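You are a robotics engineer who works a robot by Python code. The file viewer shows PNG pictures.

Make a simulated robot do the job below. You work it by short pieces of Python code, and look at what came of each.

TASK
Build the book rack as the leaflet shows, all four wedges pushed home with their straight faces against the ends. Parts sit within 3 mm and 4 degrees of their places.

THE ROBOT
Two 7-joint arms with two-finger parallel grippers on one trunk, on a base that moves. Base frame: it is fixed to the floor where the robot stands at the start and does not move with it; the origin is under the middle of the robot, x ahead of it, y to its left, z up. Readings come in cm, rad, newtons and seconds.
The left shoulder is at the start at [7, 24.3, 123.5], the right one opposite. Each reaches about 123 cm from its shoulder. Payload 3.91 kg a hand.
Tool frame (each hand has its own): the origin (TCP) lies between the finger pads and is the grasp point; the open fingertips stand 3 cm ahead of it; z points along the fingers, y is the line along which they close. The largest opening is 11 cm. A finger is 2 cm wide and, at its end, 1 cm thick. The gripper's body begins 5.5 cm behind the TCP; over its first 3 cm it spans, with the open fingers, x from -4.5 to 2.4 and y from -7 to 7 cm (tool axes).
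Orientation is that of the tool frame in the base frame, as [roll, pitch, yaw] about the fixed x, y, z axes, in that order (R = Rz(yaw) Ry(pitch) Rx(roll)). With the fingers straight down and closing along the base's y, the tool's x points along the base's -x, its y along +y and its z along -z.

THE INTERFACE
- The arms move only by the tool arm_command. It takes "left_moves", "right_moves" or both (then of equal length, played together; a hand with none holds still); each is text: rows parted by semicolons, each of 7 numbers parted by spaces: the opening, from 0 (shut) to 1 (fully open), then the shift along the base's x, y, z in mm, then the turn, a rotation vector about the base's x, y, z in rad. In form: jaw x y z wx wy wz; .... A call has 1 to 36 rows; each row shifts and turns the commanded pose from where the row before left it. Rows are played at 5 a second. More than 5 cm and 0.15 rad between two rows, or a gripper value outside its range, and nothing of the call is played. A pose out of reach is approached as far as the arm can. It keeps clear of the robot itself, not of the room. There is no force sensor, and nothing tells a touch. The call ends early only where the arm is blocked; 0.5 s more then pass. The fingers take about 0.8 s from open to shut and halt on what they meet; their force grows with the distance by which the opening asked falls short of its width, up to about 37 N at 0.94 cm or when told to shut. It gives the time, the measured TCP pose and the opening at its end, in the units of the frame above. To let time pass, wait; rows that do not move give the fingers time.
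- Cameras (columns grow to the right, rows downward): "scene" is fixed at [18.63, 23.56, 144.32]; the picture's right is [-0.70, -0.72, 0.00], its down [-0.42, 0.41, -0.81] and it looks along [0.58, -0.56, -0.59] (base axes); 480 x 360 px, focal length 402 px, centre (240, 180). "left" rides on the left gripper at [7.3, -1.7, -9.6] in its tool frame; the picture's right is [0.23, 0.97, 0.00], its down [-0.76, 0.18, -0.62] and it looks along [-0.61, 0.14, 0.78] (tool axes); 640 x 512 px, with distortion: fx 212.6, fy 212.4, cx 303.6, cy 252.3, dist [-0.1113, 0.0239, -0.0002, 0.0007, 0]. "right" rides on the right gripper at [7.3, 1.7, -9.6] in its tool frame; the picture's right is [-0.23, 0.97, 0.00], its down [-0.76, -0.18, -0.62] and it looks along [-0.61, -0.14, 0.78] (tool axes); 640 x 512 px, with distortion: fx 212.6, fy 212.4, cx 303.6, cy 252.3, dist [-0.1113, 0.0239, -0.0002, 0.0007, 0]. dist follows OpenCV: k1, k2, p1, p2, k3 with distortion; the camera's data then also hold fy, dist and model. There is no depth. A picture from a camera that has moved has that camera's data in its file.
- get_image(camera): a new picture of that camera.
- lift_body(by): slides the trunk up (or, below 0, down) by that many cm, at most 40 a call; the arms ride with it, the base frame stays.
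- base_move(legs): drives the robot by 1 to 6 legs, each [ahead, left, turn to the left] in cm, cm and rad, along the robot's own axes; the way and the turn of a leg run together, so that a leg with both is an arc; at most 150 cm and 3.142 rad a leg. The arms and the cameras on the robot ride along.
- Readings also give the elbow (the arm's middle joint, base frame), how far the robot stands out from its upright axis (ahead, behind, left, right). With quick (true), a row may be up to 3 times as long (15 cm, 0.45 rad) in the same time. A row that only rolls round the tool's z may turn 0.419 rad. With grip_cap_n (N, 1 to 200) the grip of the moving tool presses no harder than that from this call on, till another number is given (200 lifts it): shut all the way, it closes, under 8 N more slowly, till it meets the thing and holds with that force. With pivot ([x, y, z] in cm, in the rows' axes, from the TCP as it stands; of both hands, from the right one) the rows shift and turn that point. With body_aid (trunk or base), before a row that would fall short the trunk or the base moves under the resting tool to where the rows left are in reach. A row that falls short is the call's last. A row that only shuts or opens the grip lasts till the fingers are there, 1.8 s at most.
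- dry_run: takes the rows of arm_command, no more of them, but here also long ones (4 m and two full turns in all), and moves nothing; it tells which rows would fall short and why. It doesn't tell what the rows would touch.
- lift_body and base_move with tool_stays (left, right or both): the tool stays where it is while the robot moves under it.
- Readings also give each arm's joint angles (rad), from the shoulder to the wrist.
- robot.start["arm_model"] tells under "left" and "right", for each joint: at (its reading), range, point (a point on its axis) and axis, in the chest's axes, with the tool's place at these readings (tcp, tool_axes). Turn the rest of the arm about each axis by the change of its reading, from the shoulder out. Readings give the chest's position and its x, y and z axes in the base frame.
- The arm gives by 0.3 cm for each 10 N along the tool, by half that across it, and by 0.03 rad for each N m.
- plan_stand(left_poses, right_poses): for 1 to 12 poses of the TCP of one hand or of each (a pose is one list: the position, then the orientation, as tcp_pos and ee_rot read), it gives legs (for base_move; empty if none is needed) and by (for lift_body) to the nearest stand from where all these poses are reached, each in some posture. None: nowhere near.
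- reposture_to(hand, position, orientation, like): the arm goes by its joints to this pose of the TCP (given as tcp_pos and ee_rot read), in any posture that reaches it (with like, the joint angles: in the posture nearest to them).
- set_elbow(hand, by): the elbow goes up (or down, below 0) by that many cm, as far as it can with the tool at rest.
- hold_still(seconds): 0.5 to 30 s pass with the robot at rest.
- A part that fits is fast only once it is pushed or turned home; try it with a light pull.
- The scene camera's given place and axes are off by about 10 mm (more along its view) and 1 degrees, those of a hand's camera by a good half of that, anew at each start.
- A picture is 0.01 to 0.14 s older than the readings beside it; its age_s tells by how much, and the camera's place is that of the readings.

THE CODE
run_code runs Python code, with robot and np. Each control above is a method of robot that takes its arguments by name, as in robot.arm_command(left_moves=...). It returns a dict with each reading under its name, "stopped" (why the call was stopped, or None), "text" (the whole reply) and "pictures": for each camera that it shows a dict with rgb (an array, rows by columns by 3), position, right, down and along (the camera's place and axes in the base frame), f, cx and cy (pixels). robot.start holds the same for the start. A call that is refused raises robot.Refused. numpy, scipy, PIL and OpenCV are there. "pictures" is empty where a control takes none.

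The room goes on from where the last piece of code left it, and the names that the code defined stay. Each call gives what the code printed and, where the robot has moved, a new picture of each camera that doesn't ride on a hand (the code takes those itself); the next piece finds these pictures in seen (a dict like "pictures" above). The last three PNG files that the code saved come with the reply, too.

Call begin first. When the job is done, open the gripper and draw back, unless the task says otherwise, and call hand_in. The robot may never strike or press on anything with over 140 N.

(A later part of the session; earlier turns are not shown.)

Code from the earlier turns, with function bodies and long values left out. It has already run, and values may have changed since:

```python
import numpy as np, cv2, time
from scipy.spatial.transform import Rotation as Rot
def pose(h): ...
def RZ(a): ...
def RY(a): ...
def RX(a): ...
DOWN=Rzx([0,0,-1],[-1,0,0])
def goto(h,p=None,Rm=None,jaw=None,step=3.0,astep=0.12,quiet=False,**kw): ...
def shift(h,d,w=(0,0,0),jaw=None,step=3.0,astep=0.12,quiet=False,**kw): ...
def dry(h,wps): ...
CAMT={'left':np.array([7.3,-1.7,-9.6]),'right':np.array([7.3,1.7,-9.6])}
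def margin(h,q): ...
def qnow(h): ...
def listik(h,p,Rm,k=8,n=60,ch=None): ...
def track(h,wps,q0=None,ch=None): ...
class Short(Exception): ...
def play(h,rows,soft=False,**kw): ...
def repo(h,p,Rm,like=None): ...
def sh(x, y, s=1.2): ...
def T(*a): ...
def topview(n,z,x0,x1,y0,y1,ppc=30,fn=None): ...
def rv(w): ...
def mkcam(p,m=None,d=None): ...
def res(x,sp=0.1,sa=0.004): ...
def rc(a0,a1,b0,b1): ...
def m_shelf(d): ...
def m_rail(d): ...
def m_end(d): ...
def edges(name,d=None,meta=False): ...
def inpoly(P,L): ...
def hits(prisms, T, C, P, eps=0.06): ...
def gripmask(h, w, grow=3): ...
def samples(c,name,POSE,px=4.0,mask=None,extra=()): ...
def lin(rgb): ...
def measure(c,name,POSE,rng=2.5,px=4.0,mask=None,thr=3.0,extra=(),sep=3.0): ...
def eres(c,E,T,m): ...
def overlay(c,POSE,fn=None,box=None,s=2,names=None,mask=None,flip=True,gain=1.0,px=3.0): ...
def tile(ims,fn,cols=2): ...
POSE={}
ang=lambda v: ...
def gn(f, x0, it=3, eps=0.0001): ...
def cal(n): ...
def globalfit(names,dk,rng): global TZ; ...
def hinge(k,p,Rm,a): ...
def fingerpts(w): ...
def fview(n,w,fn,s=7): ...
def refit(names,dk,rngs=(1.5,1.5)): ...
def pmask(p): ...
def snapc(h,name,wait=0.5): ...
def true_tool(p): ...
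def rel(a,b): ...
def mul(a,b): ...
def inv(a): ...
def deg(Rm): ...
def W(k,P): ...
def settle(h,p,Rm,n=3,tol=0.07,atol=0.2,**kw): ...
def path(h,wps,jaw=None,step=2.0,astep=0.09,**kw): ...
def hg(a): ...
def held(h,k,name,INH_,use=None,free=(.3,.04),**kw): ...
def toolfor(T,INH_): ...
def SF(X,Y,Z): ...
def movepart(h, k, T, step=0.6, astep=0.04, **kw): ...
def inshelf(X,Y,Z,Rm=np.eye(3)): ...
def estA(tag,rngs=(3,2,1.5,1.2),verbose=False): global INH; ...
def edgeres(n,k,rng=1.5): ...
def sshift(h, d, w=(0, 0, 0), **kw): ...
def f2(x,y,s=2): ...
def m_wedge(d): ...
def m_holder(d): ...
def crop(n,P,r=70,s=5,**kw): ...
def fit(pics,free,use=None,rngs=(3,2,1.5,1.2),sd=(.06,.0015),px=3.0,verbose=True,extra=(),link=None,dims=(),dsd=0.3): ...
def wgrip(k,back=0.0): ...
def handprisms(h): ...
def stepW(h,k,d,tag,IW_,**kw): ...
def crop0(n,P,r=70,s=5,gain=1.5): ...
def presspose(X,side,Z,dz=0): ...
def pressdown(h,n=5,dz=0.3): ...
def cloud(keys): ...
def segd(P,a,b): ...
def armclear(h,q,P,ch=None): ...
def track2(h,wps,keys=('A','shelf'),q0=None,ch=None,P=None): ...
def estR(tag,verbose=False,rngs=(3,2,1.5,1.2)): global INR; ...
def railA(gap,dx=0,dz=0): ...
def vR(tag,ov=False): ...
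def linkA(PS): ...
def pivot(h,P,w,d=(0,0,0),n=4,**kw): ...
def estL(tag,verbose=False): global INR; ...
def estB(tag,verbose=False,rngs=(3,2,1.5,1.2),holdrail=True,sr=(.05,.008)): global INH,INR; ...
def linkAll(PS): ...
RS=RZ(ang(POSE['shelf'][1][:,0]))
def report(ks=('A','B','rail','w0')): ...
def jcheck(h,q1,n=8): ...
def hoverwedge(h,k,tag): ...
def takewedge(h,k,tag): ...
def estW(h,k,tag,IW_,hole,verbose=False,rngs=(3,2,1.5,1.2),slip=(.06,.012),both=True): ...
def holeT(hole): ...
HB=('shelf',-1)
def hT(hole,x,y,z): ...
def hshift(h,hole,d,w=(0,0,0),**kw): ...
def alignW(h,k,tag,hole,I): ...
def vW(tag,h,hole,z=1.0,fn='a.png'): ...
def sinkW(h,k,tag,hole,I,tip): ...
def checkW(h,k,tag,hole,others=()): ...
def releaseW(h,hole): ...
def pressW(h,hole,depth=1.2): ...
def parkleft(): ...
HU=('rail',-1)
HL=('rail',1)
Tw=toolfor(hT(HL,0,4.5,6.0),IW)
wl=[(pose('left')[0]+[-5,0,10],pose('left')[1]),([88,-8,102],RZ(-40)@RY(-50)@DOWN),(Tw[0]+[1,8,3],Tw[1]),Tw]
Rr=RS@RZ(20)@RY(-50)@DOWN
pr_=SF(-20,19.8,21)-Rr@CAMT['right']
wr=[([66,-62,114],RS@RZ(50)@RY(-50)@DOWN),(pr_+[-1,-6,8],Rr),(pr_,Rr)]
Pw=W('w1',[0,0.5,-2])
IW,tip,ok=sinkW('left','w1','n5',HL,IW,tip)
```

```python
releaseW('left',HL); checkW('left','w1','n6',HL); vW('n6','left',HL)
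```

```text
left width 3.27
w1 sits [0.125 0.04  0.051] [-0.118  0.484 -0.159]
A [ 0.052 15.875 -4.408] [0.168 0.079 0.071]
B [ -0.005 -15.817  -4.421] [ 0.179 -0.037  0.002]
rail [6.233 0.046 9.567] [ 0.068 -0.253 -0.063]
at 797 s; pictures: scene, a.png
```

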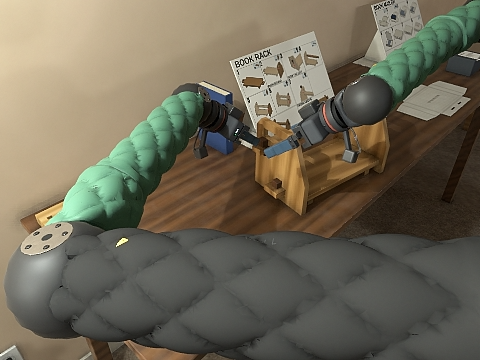

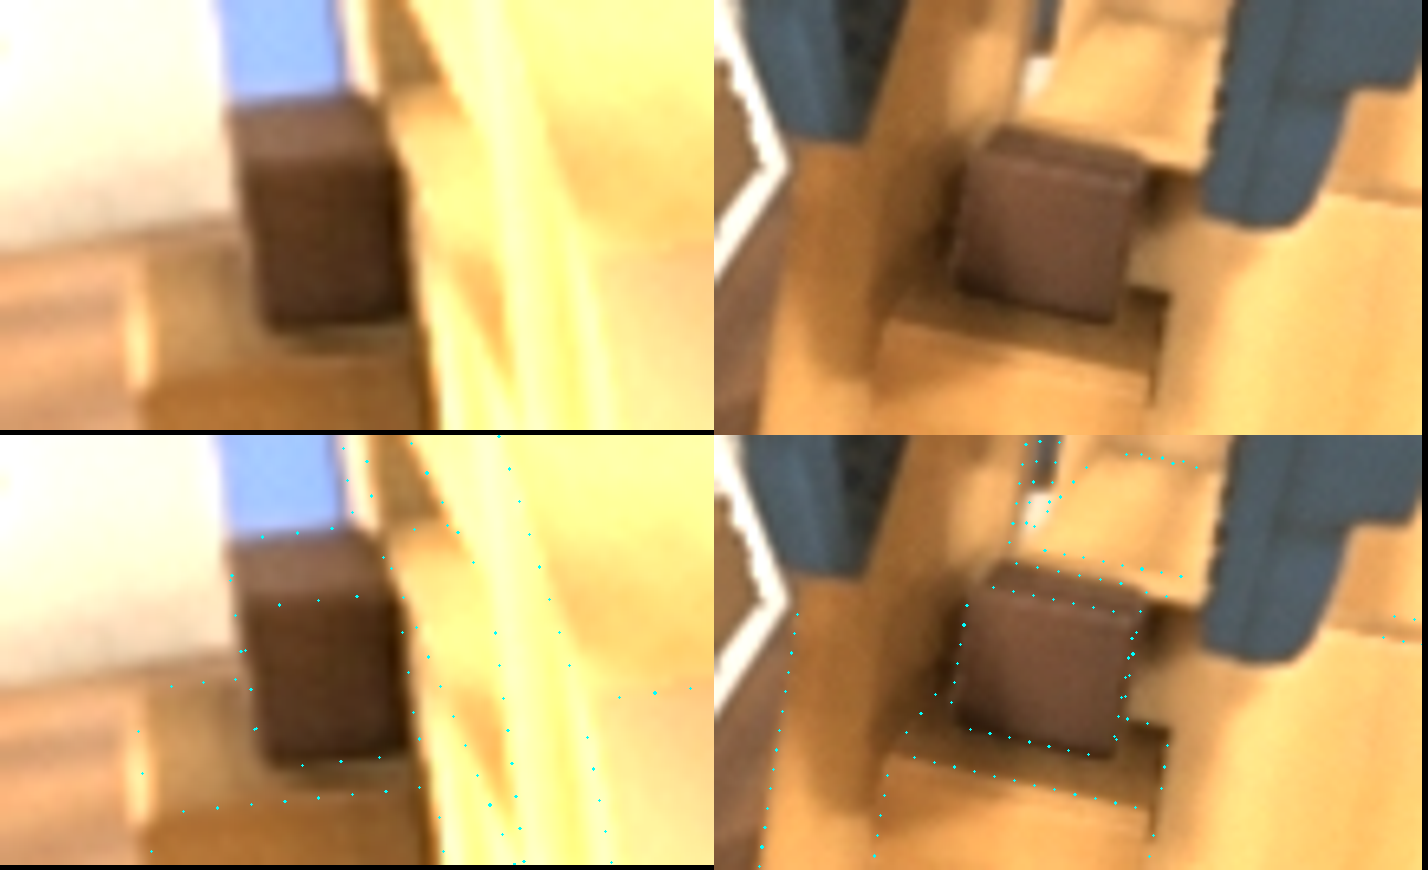

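```python
pressW('left',HL,1.1); checkW('left','w1','n7',HL); vW('n7','left',HL)
```

```text
left settled [ 79.69 -39.2   94.96] err [ 0.017 -0.118  0.176] [ 0.065  0.123 -0.014] w 0.0
cmd -0.28 moved [ 0.115 -0.056 -0.461]
cmd -0.55 moved [ 0.044  0.026 -0.7  ]
cmd -0.83 moved [ 0.088 -0.009 -0.72 ]
cmd -1.10 moved [ 0.066  0.009 -0.74 ]
left width 0.0
w1 sits [ 0.064 -0.042  0.023] [-0.322  0.294 -0.019]
A [ 0.04  15.694 -4.416] [0.163 0.018 0.089]
B [ -0.007 -15.864  -4.425] [ 0.137 -0.042  0.029]
rail [ 6.241 -0.042  9.566] [ 0.103 -0.224 -0.052]
at 806 s; pictures: scene, a.png
```

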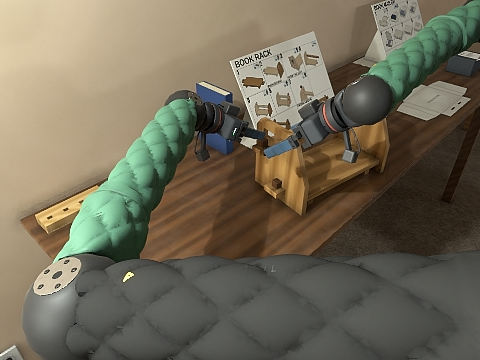

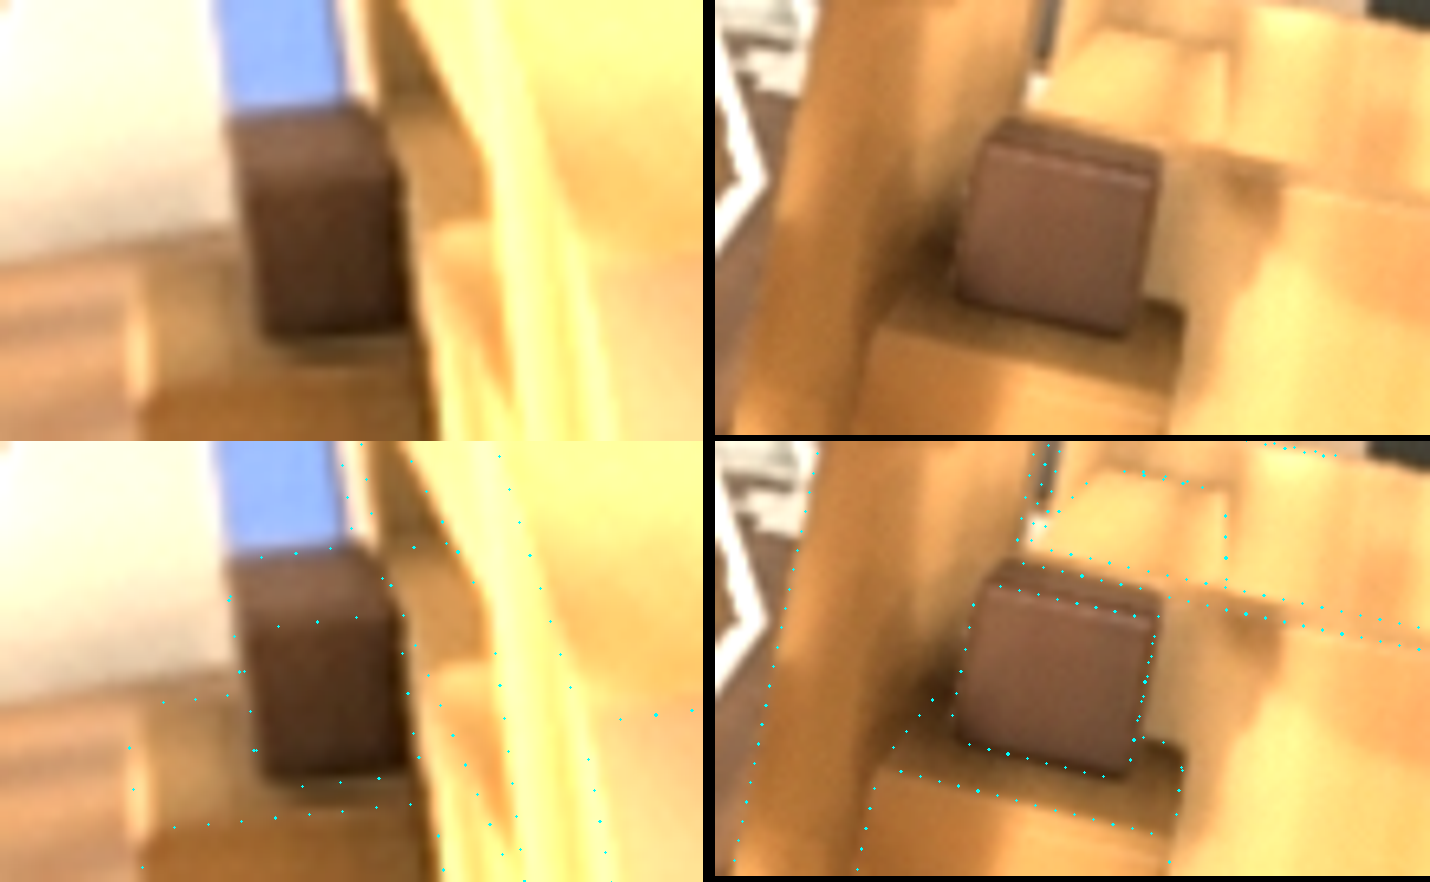

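```python
import inspect
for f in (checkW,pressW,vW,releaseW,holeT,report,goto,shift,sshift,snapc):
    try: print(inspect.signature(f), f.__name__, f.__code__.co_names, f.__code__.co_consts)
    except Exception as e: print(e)
from PIL import Image
for c in ('left','right'):
    r=robot.get_image(camera=c)
    Image.fromarray(r['pictures'][c]['rgb']).resize((1280,1024),Image.LANCZOS).save(f'{c}_f.png')
print(r['text'])
```

```text
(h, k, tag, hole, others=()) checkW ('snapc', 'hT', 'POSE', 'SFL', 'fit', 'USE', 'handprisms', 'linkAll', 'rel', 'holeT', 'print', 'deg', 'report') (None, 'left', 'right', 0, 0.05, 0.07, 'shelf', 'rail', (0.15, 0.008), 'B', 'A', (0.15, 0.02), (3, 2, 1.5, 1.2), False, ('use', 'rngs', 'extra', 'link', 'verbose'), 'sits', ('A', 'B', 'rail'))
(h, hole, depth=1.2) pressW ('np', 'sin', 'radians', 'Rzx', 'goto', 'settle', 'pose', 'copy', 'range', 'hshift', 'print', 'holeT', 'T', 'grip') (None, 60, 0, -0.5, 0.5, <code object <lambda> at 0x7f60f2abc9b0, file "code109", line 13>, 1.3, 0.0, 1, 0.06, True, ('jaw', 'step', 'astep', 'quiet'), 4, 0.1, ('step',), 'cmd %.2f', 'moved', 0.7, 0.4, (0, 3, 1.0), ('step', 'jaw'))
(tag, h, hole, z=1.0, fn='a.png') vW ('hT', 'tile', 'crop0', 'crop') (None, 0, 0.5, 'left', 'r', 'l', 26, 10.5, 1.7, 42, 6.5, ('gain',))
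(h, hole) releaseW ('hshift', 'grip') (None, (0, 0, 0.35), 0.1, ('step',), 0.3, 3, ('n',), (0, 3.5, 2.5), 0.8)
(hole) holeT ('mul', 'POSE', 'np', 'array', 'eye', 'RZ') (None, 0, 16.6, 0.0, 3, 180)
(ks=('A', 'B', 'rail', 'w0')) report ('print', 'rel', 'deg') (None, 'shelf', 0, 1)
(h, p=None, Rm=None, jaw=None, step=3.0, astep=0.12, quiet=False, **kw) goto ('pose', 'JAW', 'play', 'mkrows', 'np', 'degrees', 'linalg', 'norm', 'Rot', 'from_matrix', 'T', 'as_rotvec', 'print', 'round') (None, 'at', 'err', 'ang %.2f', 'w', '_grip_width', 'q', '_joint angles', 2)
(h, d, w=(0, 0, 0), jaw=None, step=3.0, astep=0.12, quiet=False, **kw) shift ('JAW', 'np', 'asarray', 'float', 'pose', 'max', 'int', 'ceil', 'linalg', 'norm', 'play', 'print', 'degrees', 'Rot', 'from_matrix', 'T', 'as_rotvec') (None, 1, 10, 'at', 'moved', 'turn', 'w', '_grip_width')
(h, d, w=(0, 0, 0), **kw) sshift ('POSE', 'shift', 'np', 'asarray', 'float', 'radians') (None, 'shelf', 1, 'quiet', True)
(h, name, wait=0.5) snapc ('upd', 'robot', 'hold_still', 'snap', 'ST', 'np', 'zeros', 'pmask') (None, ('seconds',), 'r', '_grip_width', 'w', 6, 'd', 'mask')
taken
at 806 s; pictures: left_f.png, right_f.png
```

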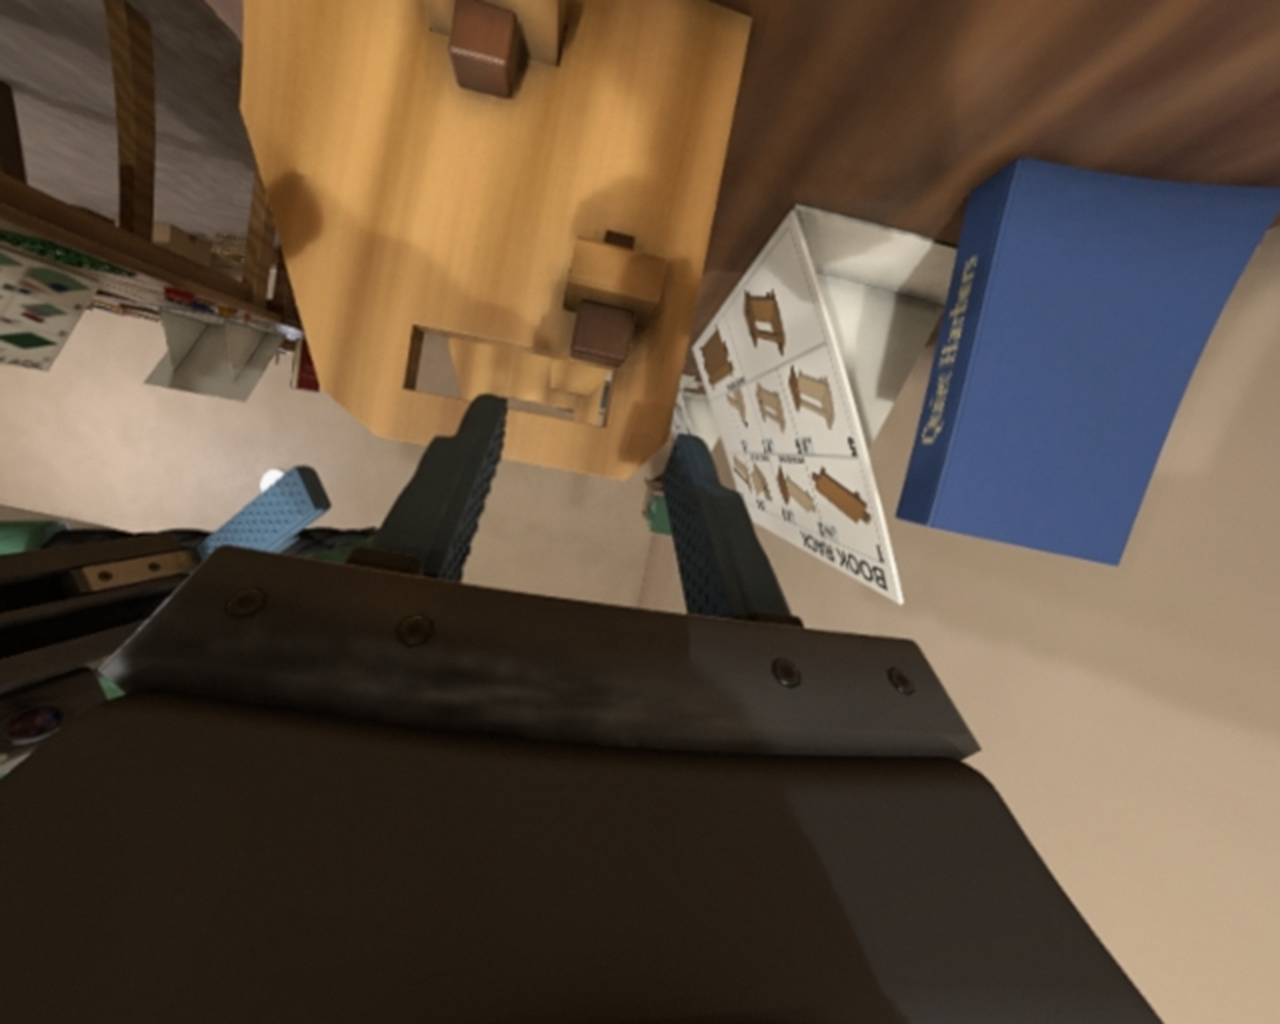

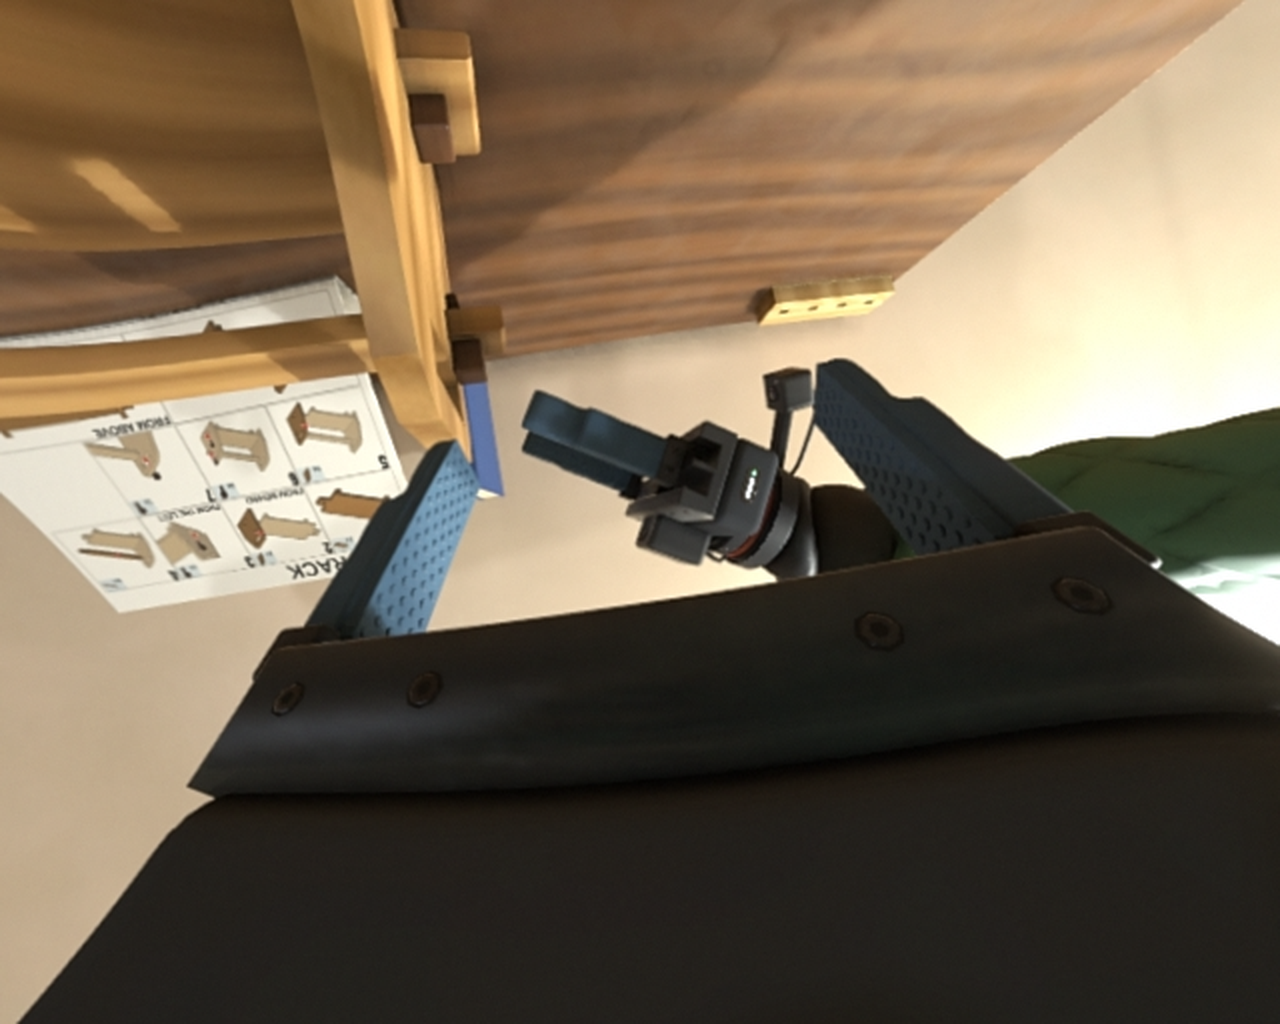

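```python
print(pose('left'),pose('right'))
sshift('right',(-6,0,2))
sshift('left',(0,5,0))
sshift('left',(-6,0,-8))
H0=('shelf',1)
checkW('left','w0','n8',H0); vW('n8','left',H0)
r=robot.get_image(camera='left'); Image.fromarray(r['pictures']['left']['rgb'][::-1,::-1]).resize((1280,1024),Image.LANCZOS).save('left_f.png')
```

```text
(array([ 80.03, -36.24,  96.54]), array([[ 0.059,  0.993, -0.103],
       [ 0.495, -0.119, -0.861],
       [-0.867, -0.   , -0.498]])) (array([ 65.64, -35.25, 100.77]), array([[-0.629, -0.229,  0.743],
       [-0.148,  0.973,  0.175],
       [-0.763,  0.   , -0.646]]))
w0 sits [-0.053 -0.011  0.061] [ 0.238 -0.303  0.373]
A [ 0.046 15.737 -4.433] [0.247 0.023 0.297]
B [ -0.013 -15.898  -4.421] [ 0.278 -0.024 -0.094]
rail [ 6.218 -0.023  9.556] [ 0.065 -0.24  -0.05 ]
at 810 s; pictures: scene, a.png, left_f.png
```

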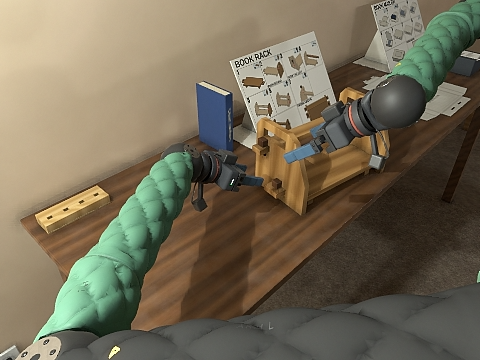

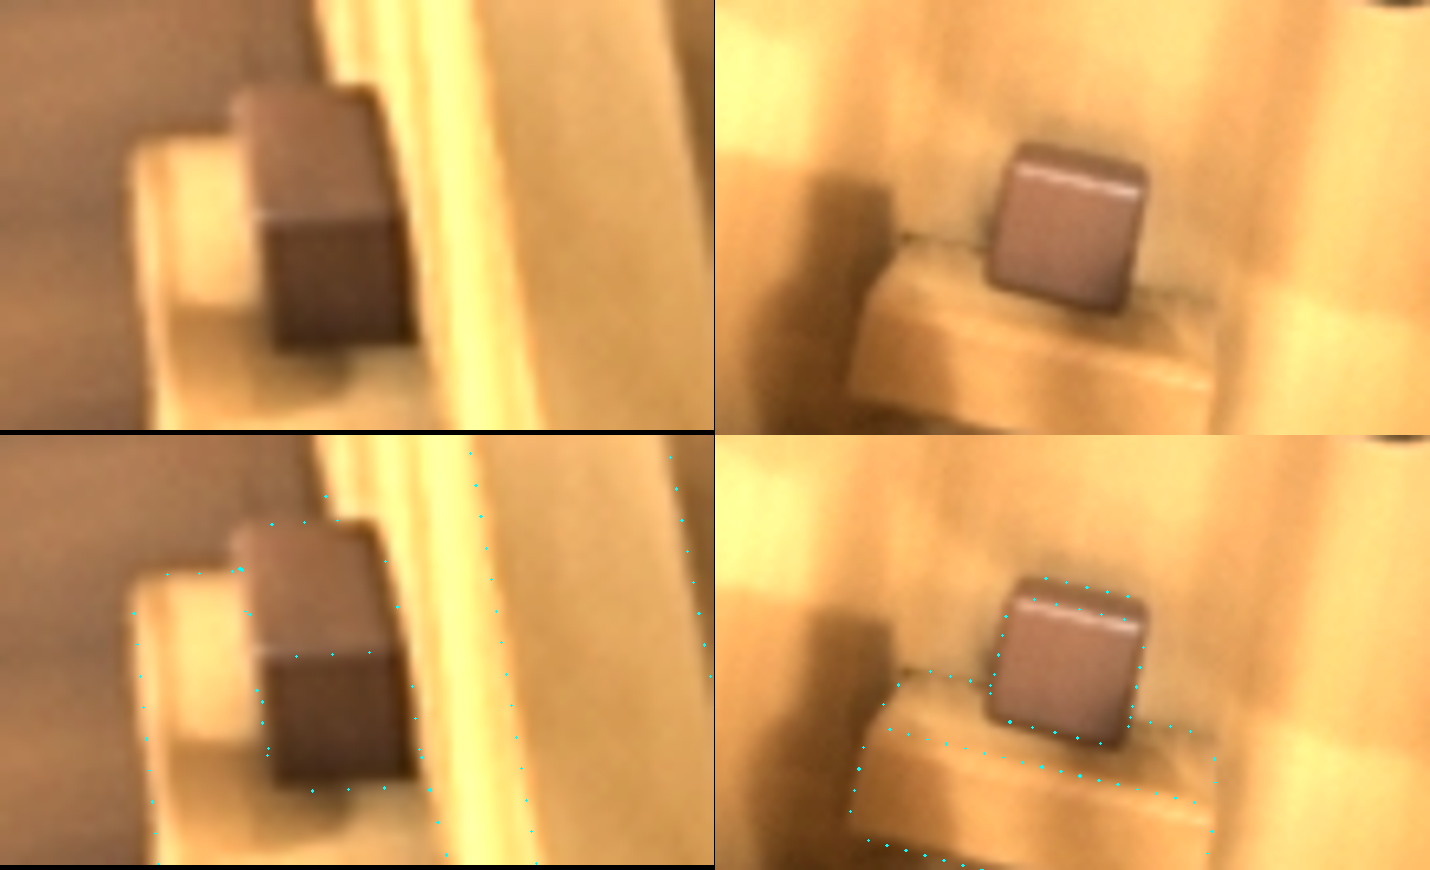

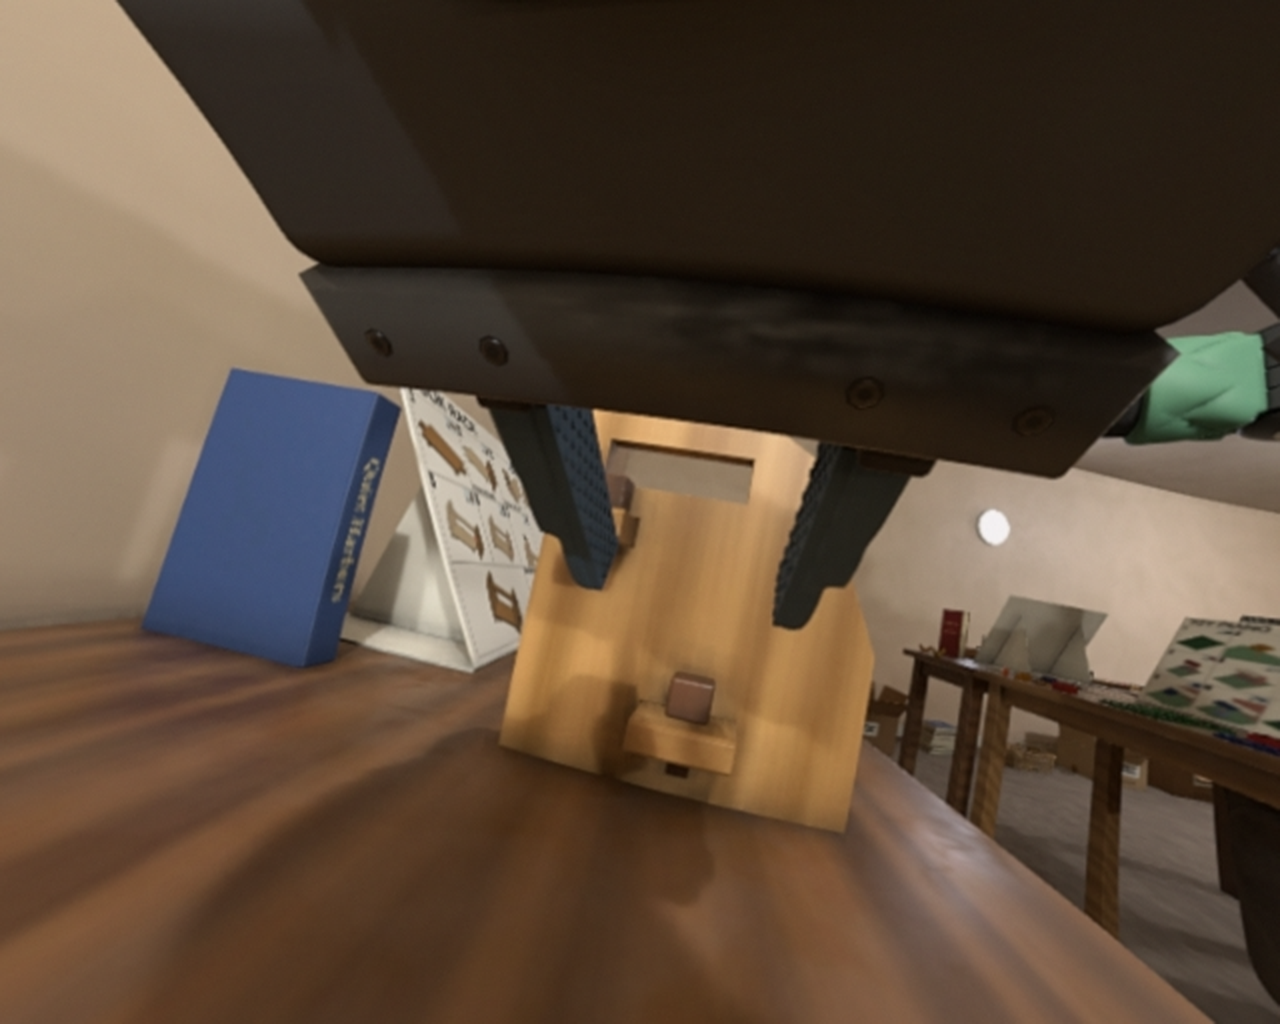

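```python
sshift('left',(0,5,10),jaw=1.0)
sshift('left',(-3,8,10),jaw=1.0)
sshift('right',(-1,0,3))
print(pose('left'),pose('right'))
pb=hT(HU) if False else None
print(holeT(HU), holeT(HB))
sshift('right',(0,-44,0))
print(pose('right'))
r=robot.get_image(camera='right'); Image.fromarray(r['pictures']['right']['rgb'][::-1,::-1]).resize((1280,1024),Image.LANCZOS).save('right_f.png')
```

```text
(array([ 73.2 , -17.17, 108.61]), array([[ 0.057,  0.993, -0.103],
       [ 0.494, -0.118, -0.861],
       [-0.867, -0.001, -0.498]])) (array([ 58.56, -34.31, 105.83]), array([[-0.627, -0.229,  0.744],
       [-0.149,  0.973,  0.175],
       [-0.764, -0.001, -0.645]]))
(array([ 75.363, -75.368,  89.928]), array([[-0.993, -0.12 , -0.005],
       [ 0.12 , -0.993,  0.001],
       [-0.005,  0.001,  1.   ]])) (array([ 69.211, -74.623,  80.386]), array([[-0.993, -0.119, -0.001],
       [ 0.119, -0.993,  0.002],
       [-0.001,  0.002,  1.   ]]))
MSG ['right hand out of reach, approached as far as the arm can: row 5 (row 5: joint 4 at its end (1 is at the shoulder); short by 2.6 cm and 0.0 rad)']
STOPPED None
right p [ 57.31 -46.35 105.84] z [ 0.744  0.173 -0.646] x [-0.629 -0.148 -0.764] w 11.01 q [ 1.59  0.91 -1.7   2.53  0.61 -1.39  1.51] el [  41. -100.  123.]
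Traceback (most recent call last):
  File "code123", line 7, in <module>
    sshift('right',(0,-44,0))
    ~~~~~~^^^^^^^^^^^^^^^^^^^
  File "code46", line 3, in sshift
    Rs_=POSE['shelf'][1]; return shift(h,Rs_@np.asarray(d,float),Rs_@np.radians(w),quiet=True,**kw)
                                 ~~~~~^^^^^^^^^^^^^^^^^^^^^^^^^^^^^^^^^^^^^^^^^^^^^^^^^^^^^^^^^^^^^
Short: None
at 815 s; pictures: scene
```

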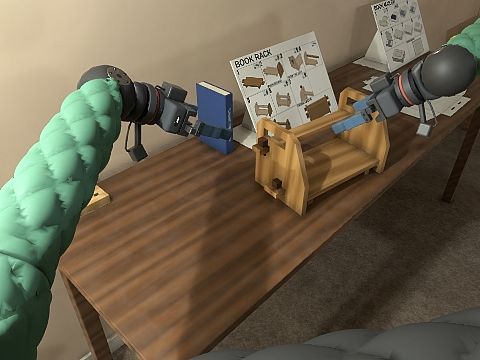

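```python
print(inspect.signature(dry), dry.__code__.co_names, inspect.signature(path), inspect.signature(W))
p,Rm=pose('right')
Rs_=POSE['shelf'][1]
zt=Rs_@np.array([0,np.sin(np.radians(60)),-0.5]); xt=Rs_@np.array([0,-0.5,-np.sin(np.radians(60))])
Rt=np.c_[xt,np.cross(zt,xt),zt]
pt=POSE['shelf'][0]+Rs_@np.array([1,-26,0]); pt[2]=106
print(pt)
pm=np.array([64,-52,108.])
Rmid=Rot.from_rotvec(0.3*Rot.from_matrix(Rt@Rm.T).as_rotvec()).as_matrix()@Rm
def rows_(seq):
    p0,R0=pose('right'); out=[]
    for q,Rq in seq:
        d=(q-p0)*10; w=Rot.from_matrix(Rq@R0.T).as_rotvec(); out.append('1 %.1f %.1f %.1f %.4f %.4f %.4f'%(*d,*w)); p0,R0=q,Rq
    return '; '.join(out)
print(robot.dry_run(right_moves=rows_([(pm,Rmid),(pt,Rt),(pt-[0,0,13],Rt)]))['text'])
```

```text
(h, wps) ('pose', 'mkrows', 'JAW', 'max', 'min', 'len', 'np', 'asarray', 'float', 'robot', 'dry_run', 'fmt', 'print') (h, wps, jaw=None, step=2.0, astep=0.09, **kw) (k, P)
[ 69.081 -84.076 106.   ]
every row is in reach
at 815 s; pictures: scene
```

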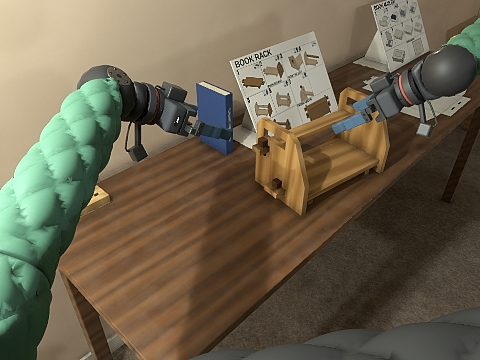

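```python
goto('right',pm,Rmid,jaw=1.0)
goto('right',pt,Rt,jaw=1.0)
goto('right',pt-np.array([0,0,13.]),Rt,jaw=1.0)
r=robot.get_image(camera='right'); Image.fromarray(r['pictures']['right']['rgb'][::-1,::-1]).resize((1280,1024),Image.LANCZOS).save('right_f.png')
```

```text
right at [ 64.05 -51.96 107.89] err [ 0.05  0.04 -0.11] ang 0.33 w 11.01 q [ 1.63  1.13 -1.72  2.38  0.81 -0.81  0.98]
right at [ 69.06 -84.2  106.21] err [-0.021 -0.124  0.21 ] ang 0.40 w 11.01 q [ 1.51  1.4  -1.64  1.7   2.6  -1.14 -1.47]
right at [ 69.25 -84.    92.82] err [ 0.169  0.076 -0.18 ] ang 0.40 w 11.01 q [ 1.31  1.34 -1.65  1.63  2.62 -1.04 -1.67]
at 822 s; pictures: scene, right_f.png
```

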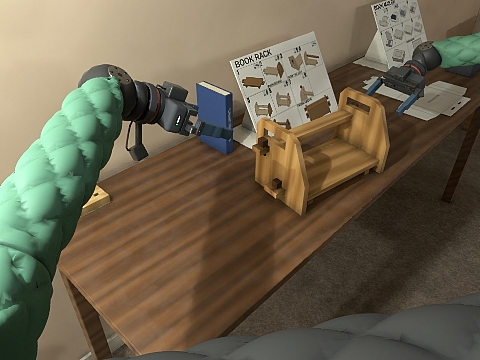

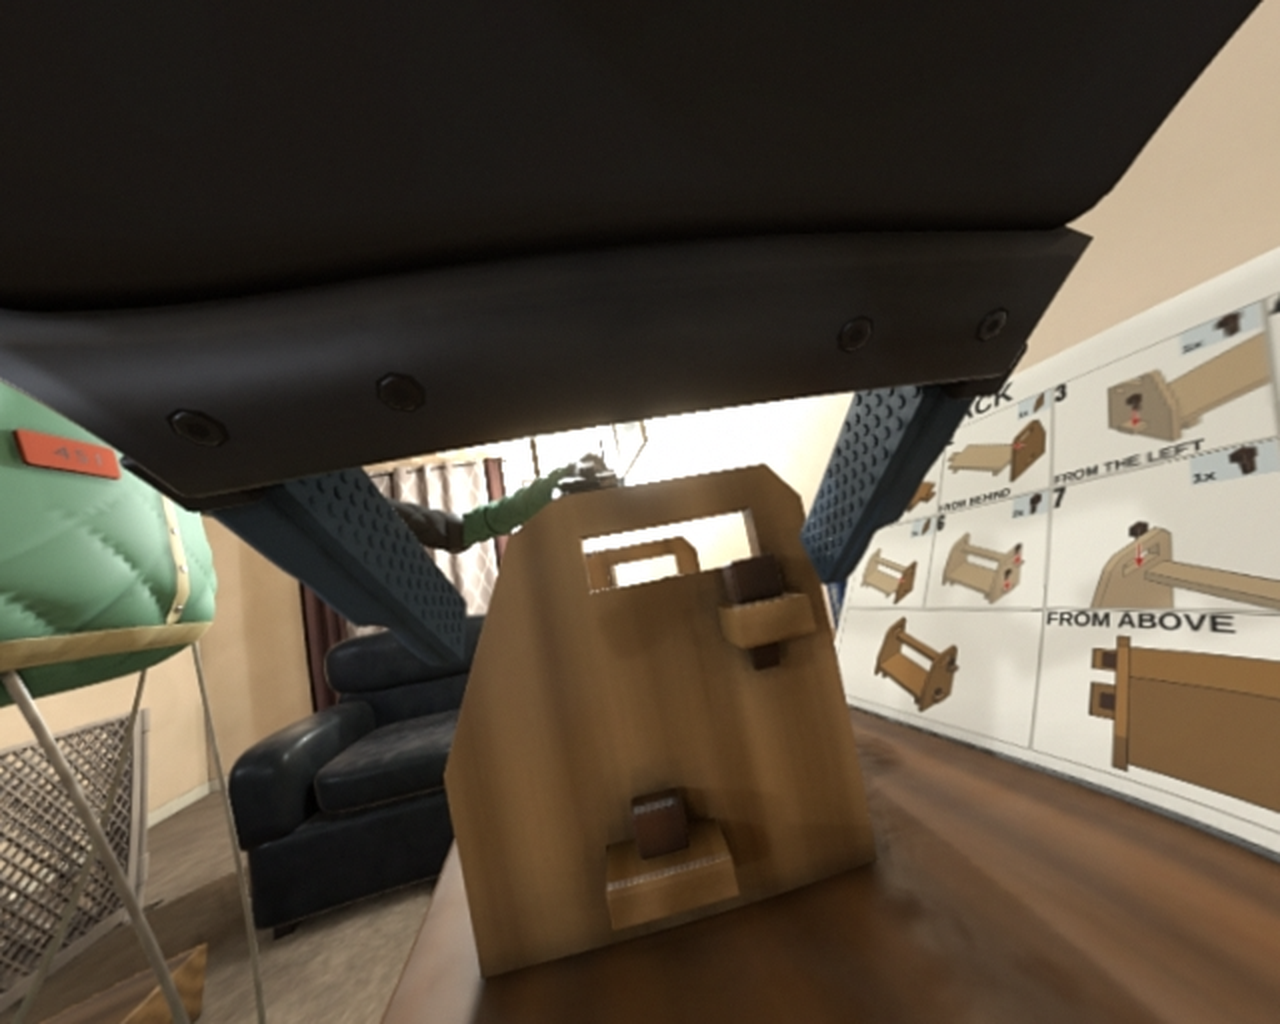

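```python
checkW('right','w2','z1',HU); vW('z1','right',HU,fn='a.png')
checkW('right','w3','z2',HB); vW('z2','right',HB,fn='b.png')
print(POSE['shelf'][0], deg(POSE['shelf'][1]))
```

```text
w2 sits [0.04  0.04  0.033] [-0.083  0.166 -0.348]
A [ 0.002 15.826 -4.419] [-0.037  0.037  0.27 ]
B [ -0.031 -15.81   -4.439] [0.43  0.076 0.244]
rail [ 6.239 -0.064  9.563] [-0.032 -0.175  0.061]
w3 sits [-0.016  0.099  0.055] [ 0.761 -0.021  0.028]
A [ 0.002 15.827 -4.416] [-0.093  0.035  0.251]
B [ -0.035 -15.801  -4.438] [0.546 0.103 0.29 ]
rail [ 6.236 -0.088  9.564] [-0.064 -0.148  0.067]
[ 71.17  -58.145  80.352] [-0.102 -0.029 -6.836]
at 823 s; pictures: scene, a.png, b.png
```

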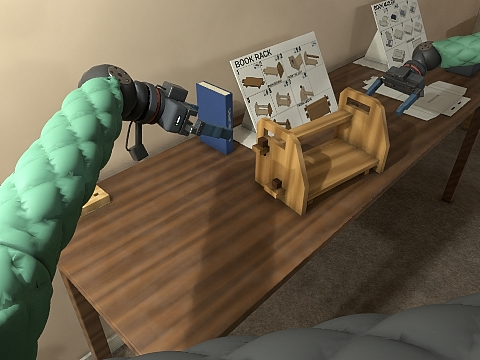

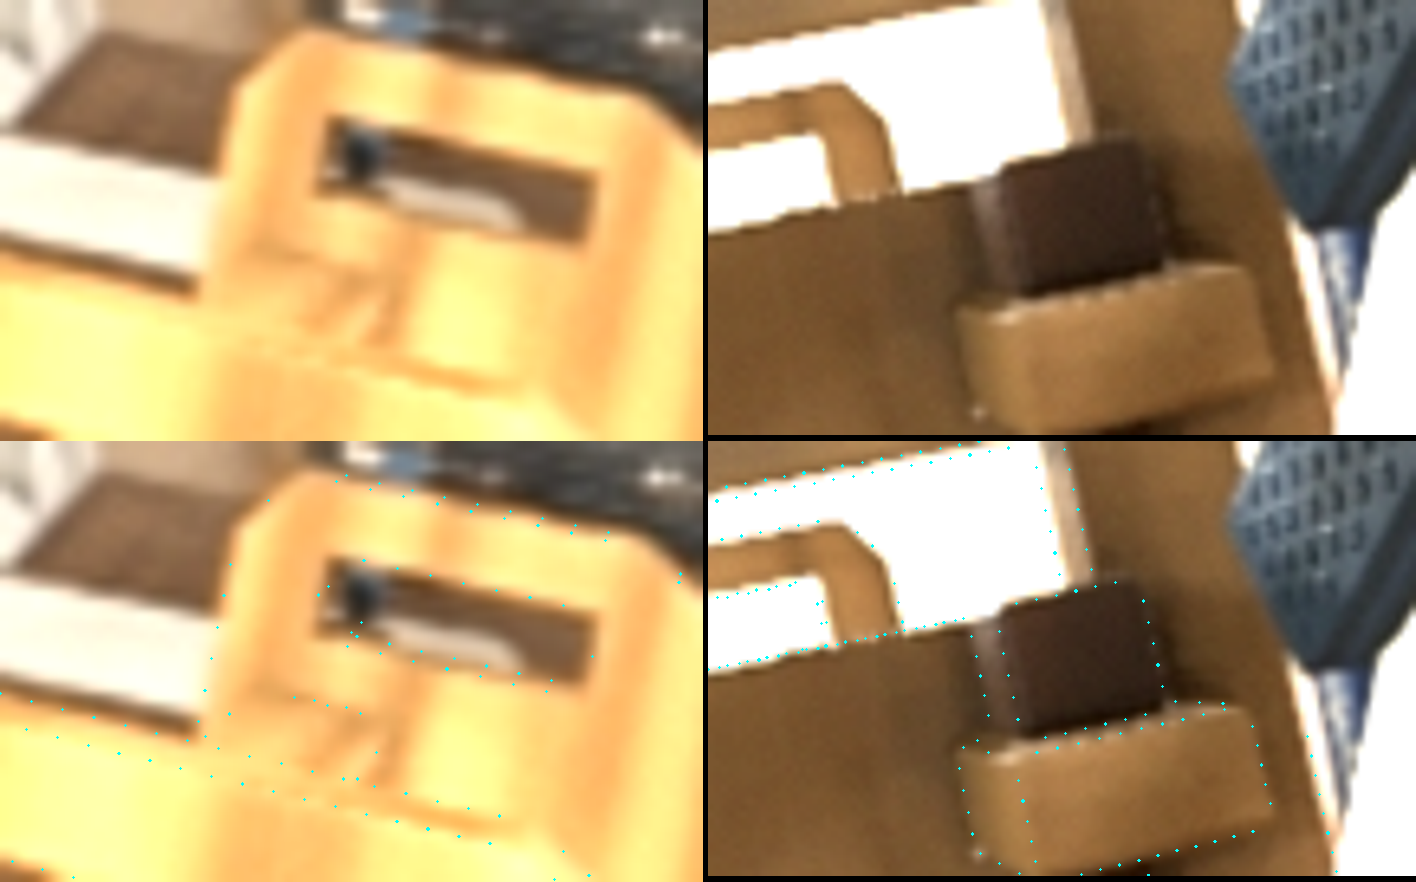

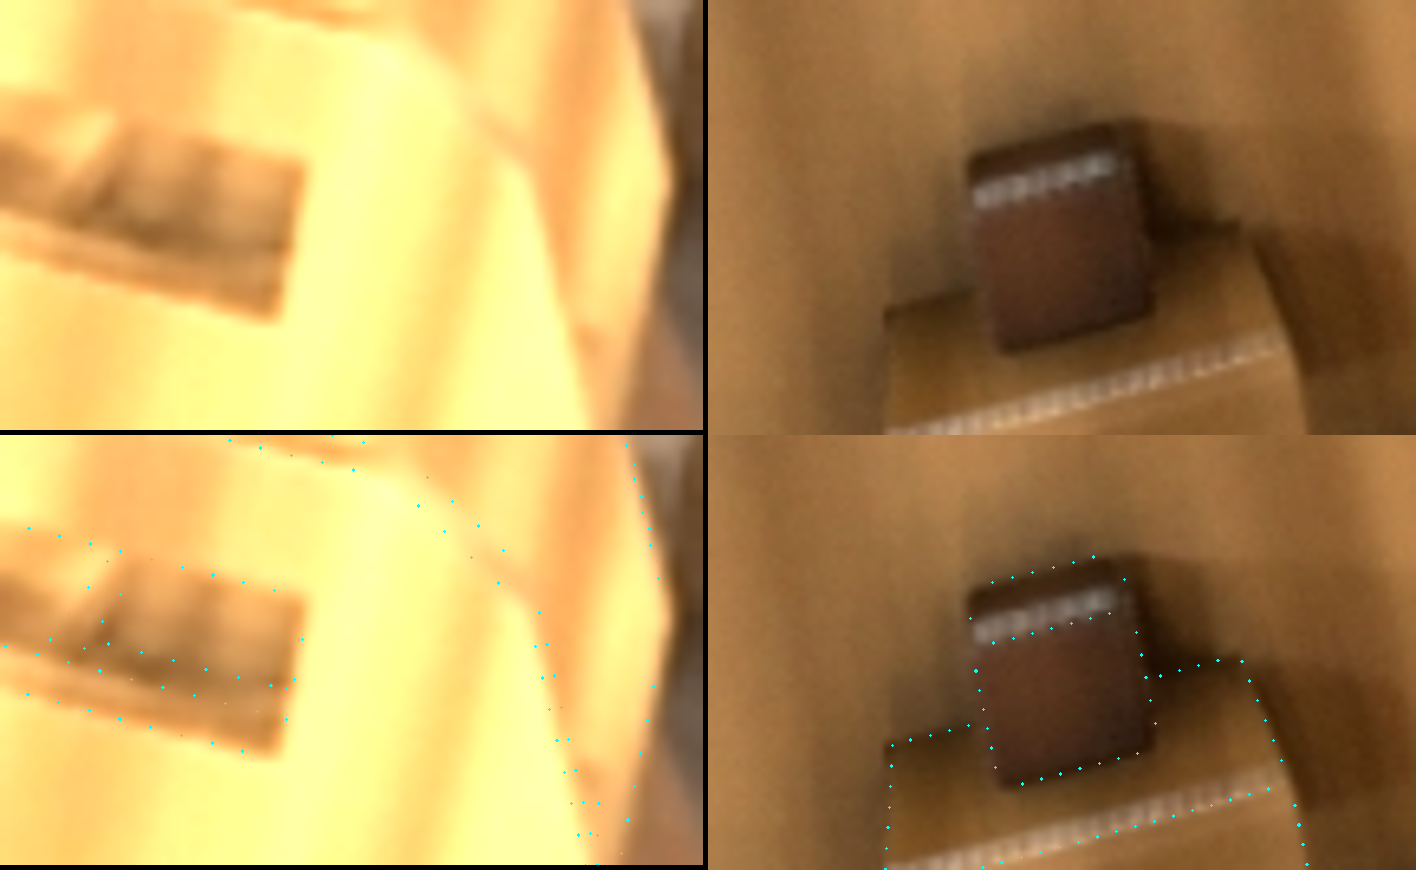

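```python
shift('right',(0,-3,10),jaw=1.0)
shift('right',(-4,-2,11),jaw=1.0)
shift('left',(-2,12,7),jaw=1.0)
r=robot.hold_still(seconds=4)
print(r['text'])
for c in ('left','right'):
    r=robot.get_image(camera=c); Image.fromarray(r['pictures'][c]['rgb'][::-1,::-1]).resize((1280,1024),Image.LANCZOS).save(f'{c}_f.png')
r=robot.get_image(camera='scene'); Image.fromarray(r['pictures']['scene']['rgb']).resize((1440,1080),Image.LANCZOS).save('scene_f.png')
```

```text
right at [ 69.13 -87.   102.87] moved [-0.03 -2.97 10.06] turn [0. 0. 0.] w 11.01
right at [ 65.08 -89.1  113.82] moved [-4.05 -2.1  10.95] turn [0. 0. 0.] w 11.01
left at [ 71.24  -5.37 115.73] moved [-2.13 11.76  7.15] turn [-0.007 -0.057  0.042] w 10.96
clock: 832.5
left_tcp_pos: [71.24, -5.37, 115.7]
left_ee_rot: [3.141, 1.049, 1.455]
left_grip_width: 10.96
left_joint angles: [1.295, 1.141, -1.194, 1.794, 2.423, -1.216, -1.175]
left_elbow: [30.15, 36.95, 118.79]
right_tcp_pos: [65.05, -89.1, 113.82]
right_ee_rot: [-3.14, 1.04, -1.688]
right_grip_width: 11.01
right_joint angles: [1.477, 1.494, -1.473, 1.721, 2.576, -1.274, -1.395]
right_elbow: [12.71, -112.5, 123.74]
trunk travel left (down, up): [-68.6, 25.4]
robot x, y, heading: [-1.91, -34.9, -0.003]
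stands out: [81.8, 27.0, 80.9, 85.2]
chest position: [-0.98, -35.0, 124.33]
chest axes: [[1.0, 0.0, -0.0073], [0.0, 1.0, 0.0011], [0.0073, -0.0011, 1.0]]
at 832 s; pictures: scene, left_f.png, right_f.png, scene_f.png
```

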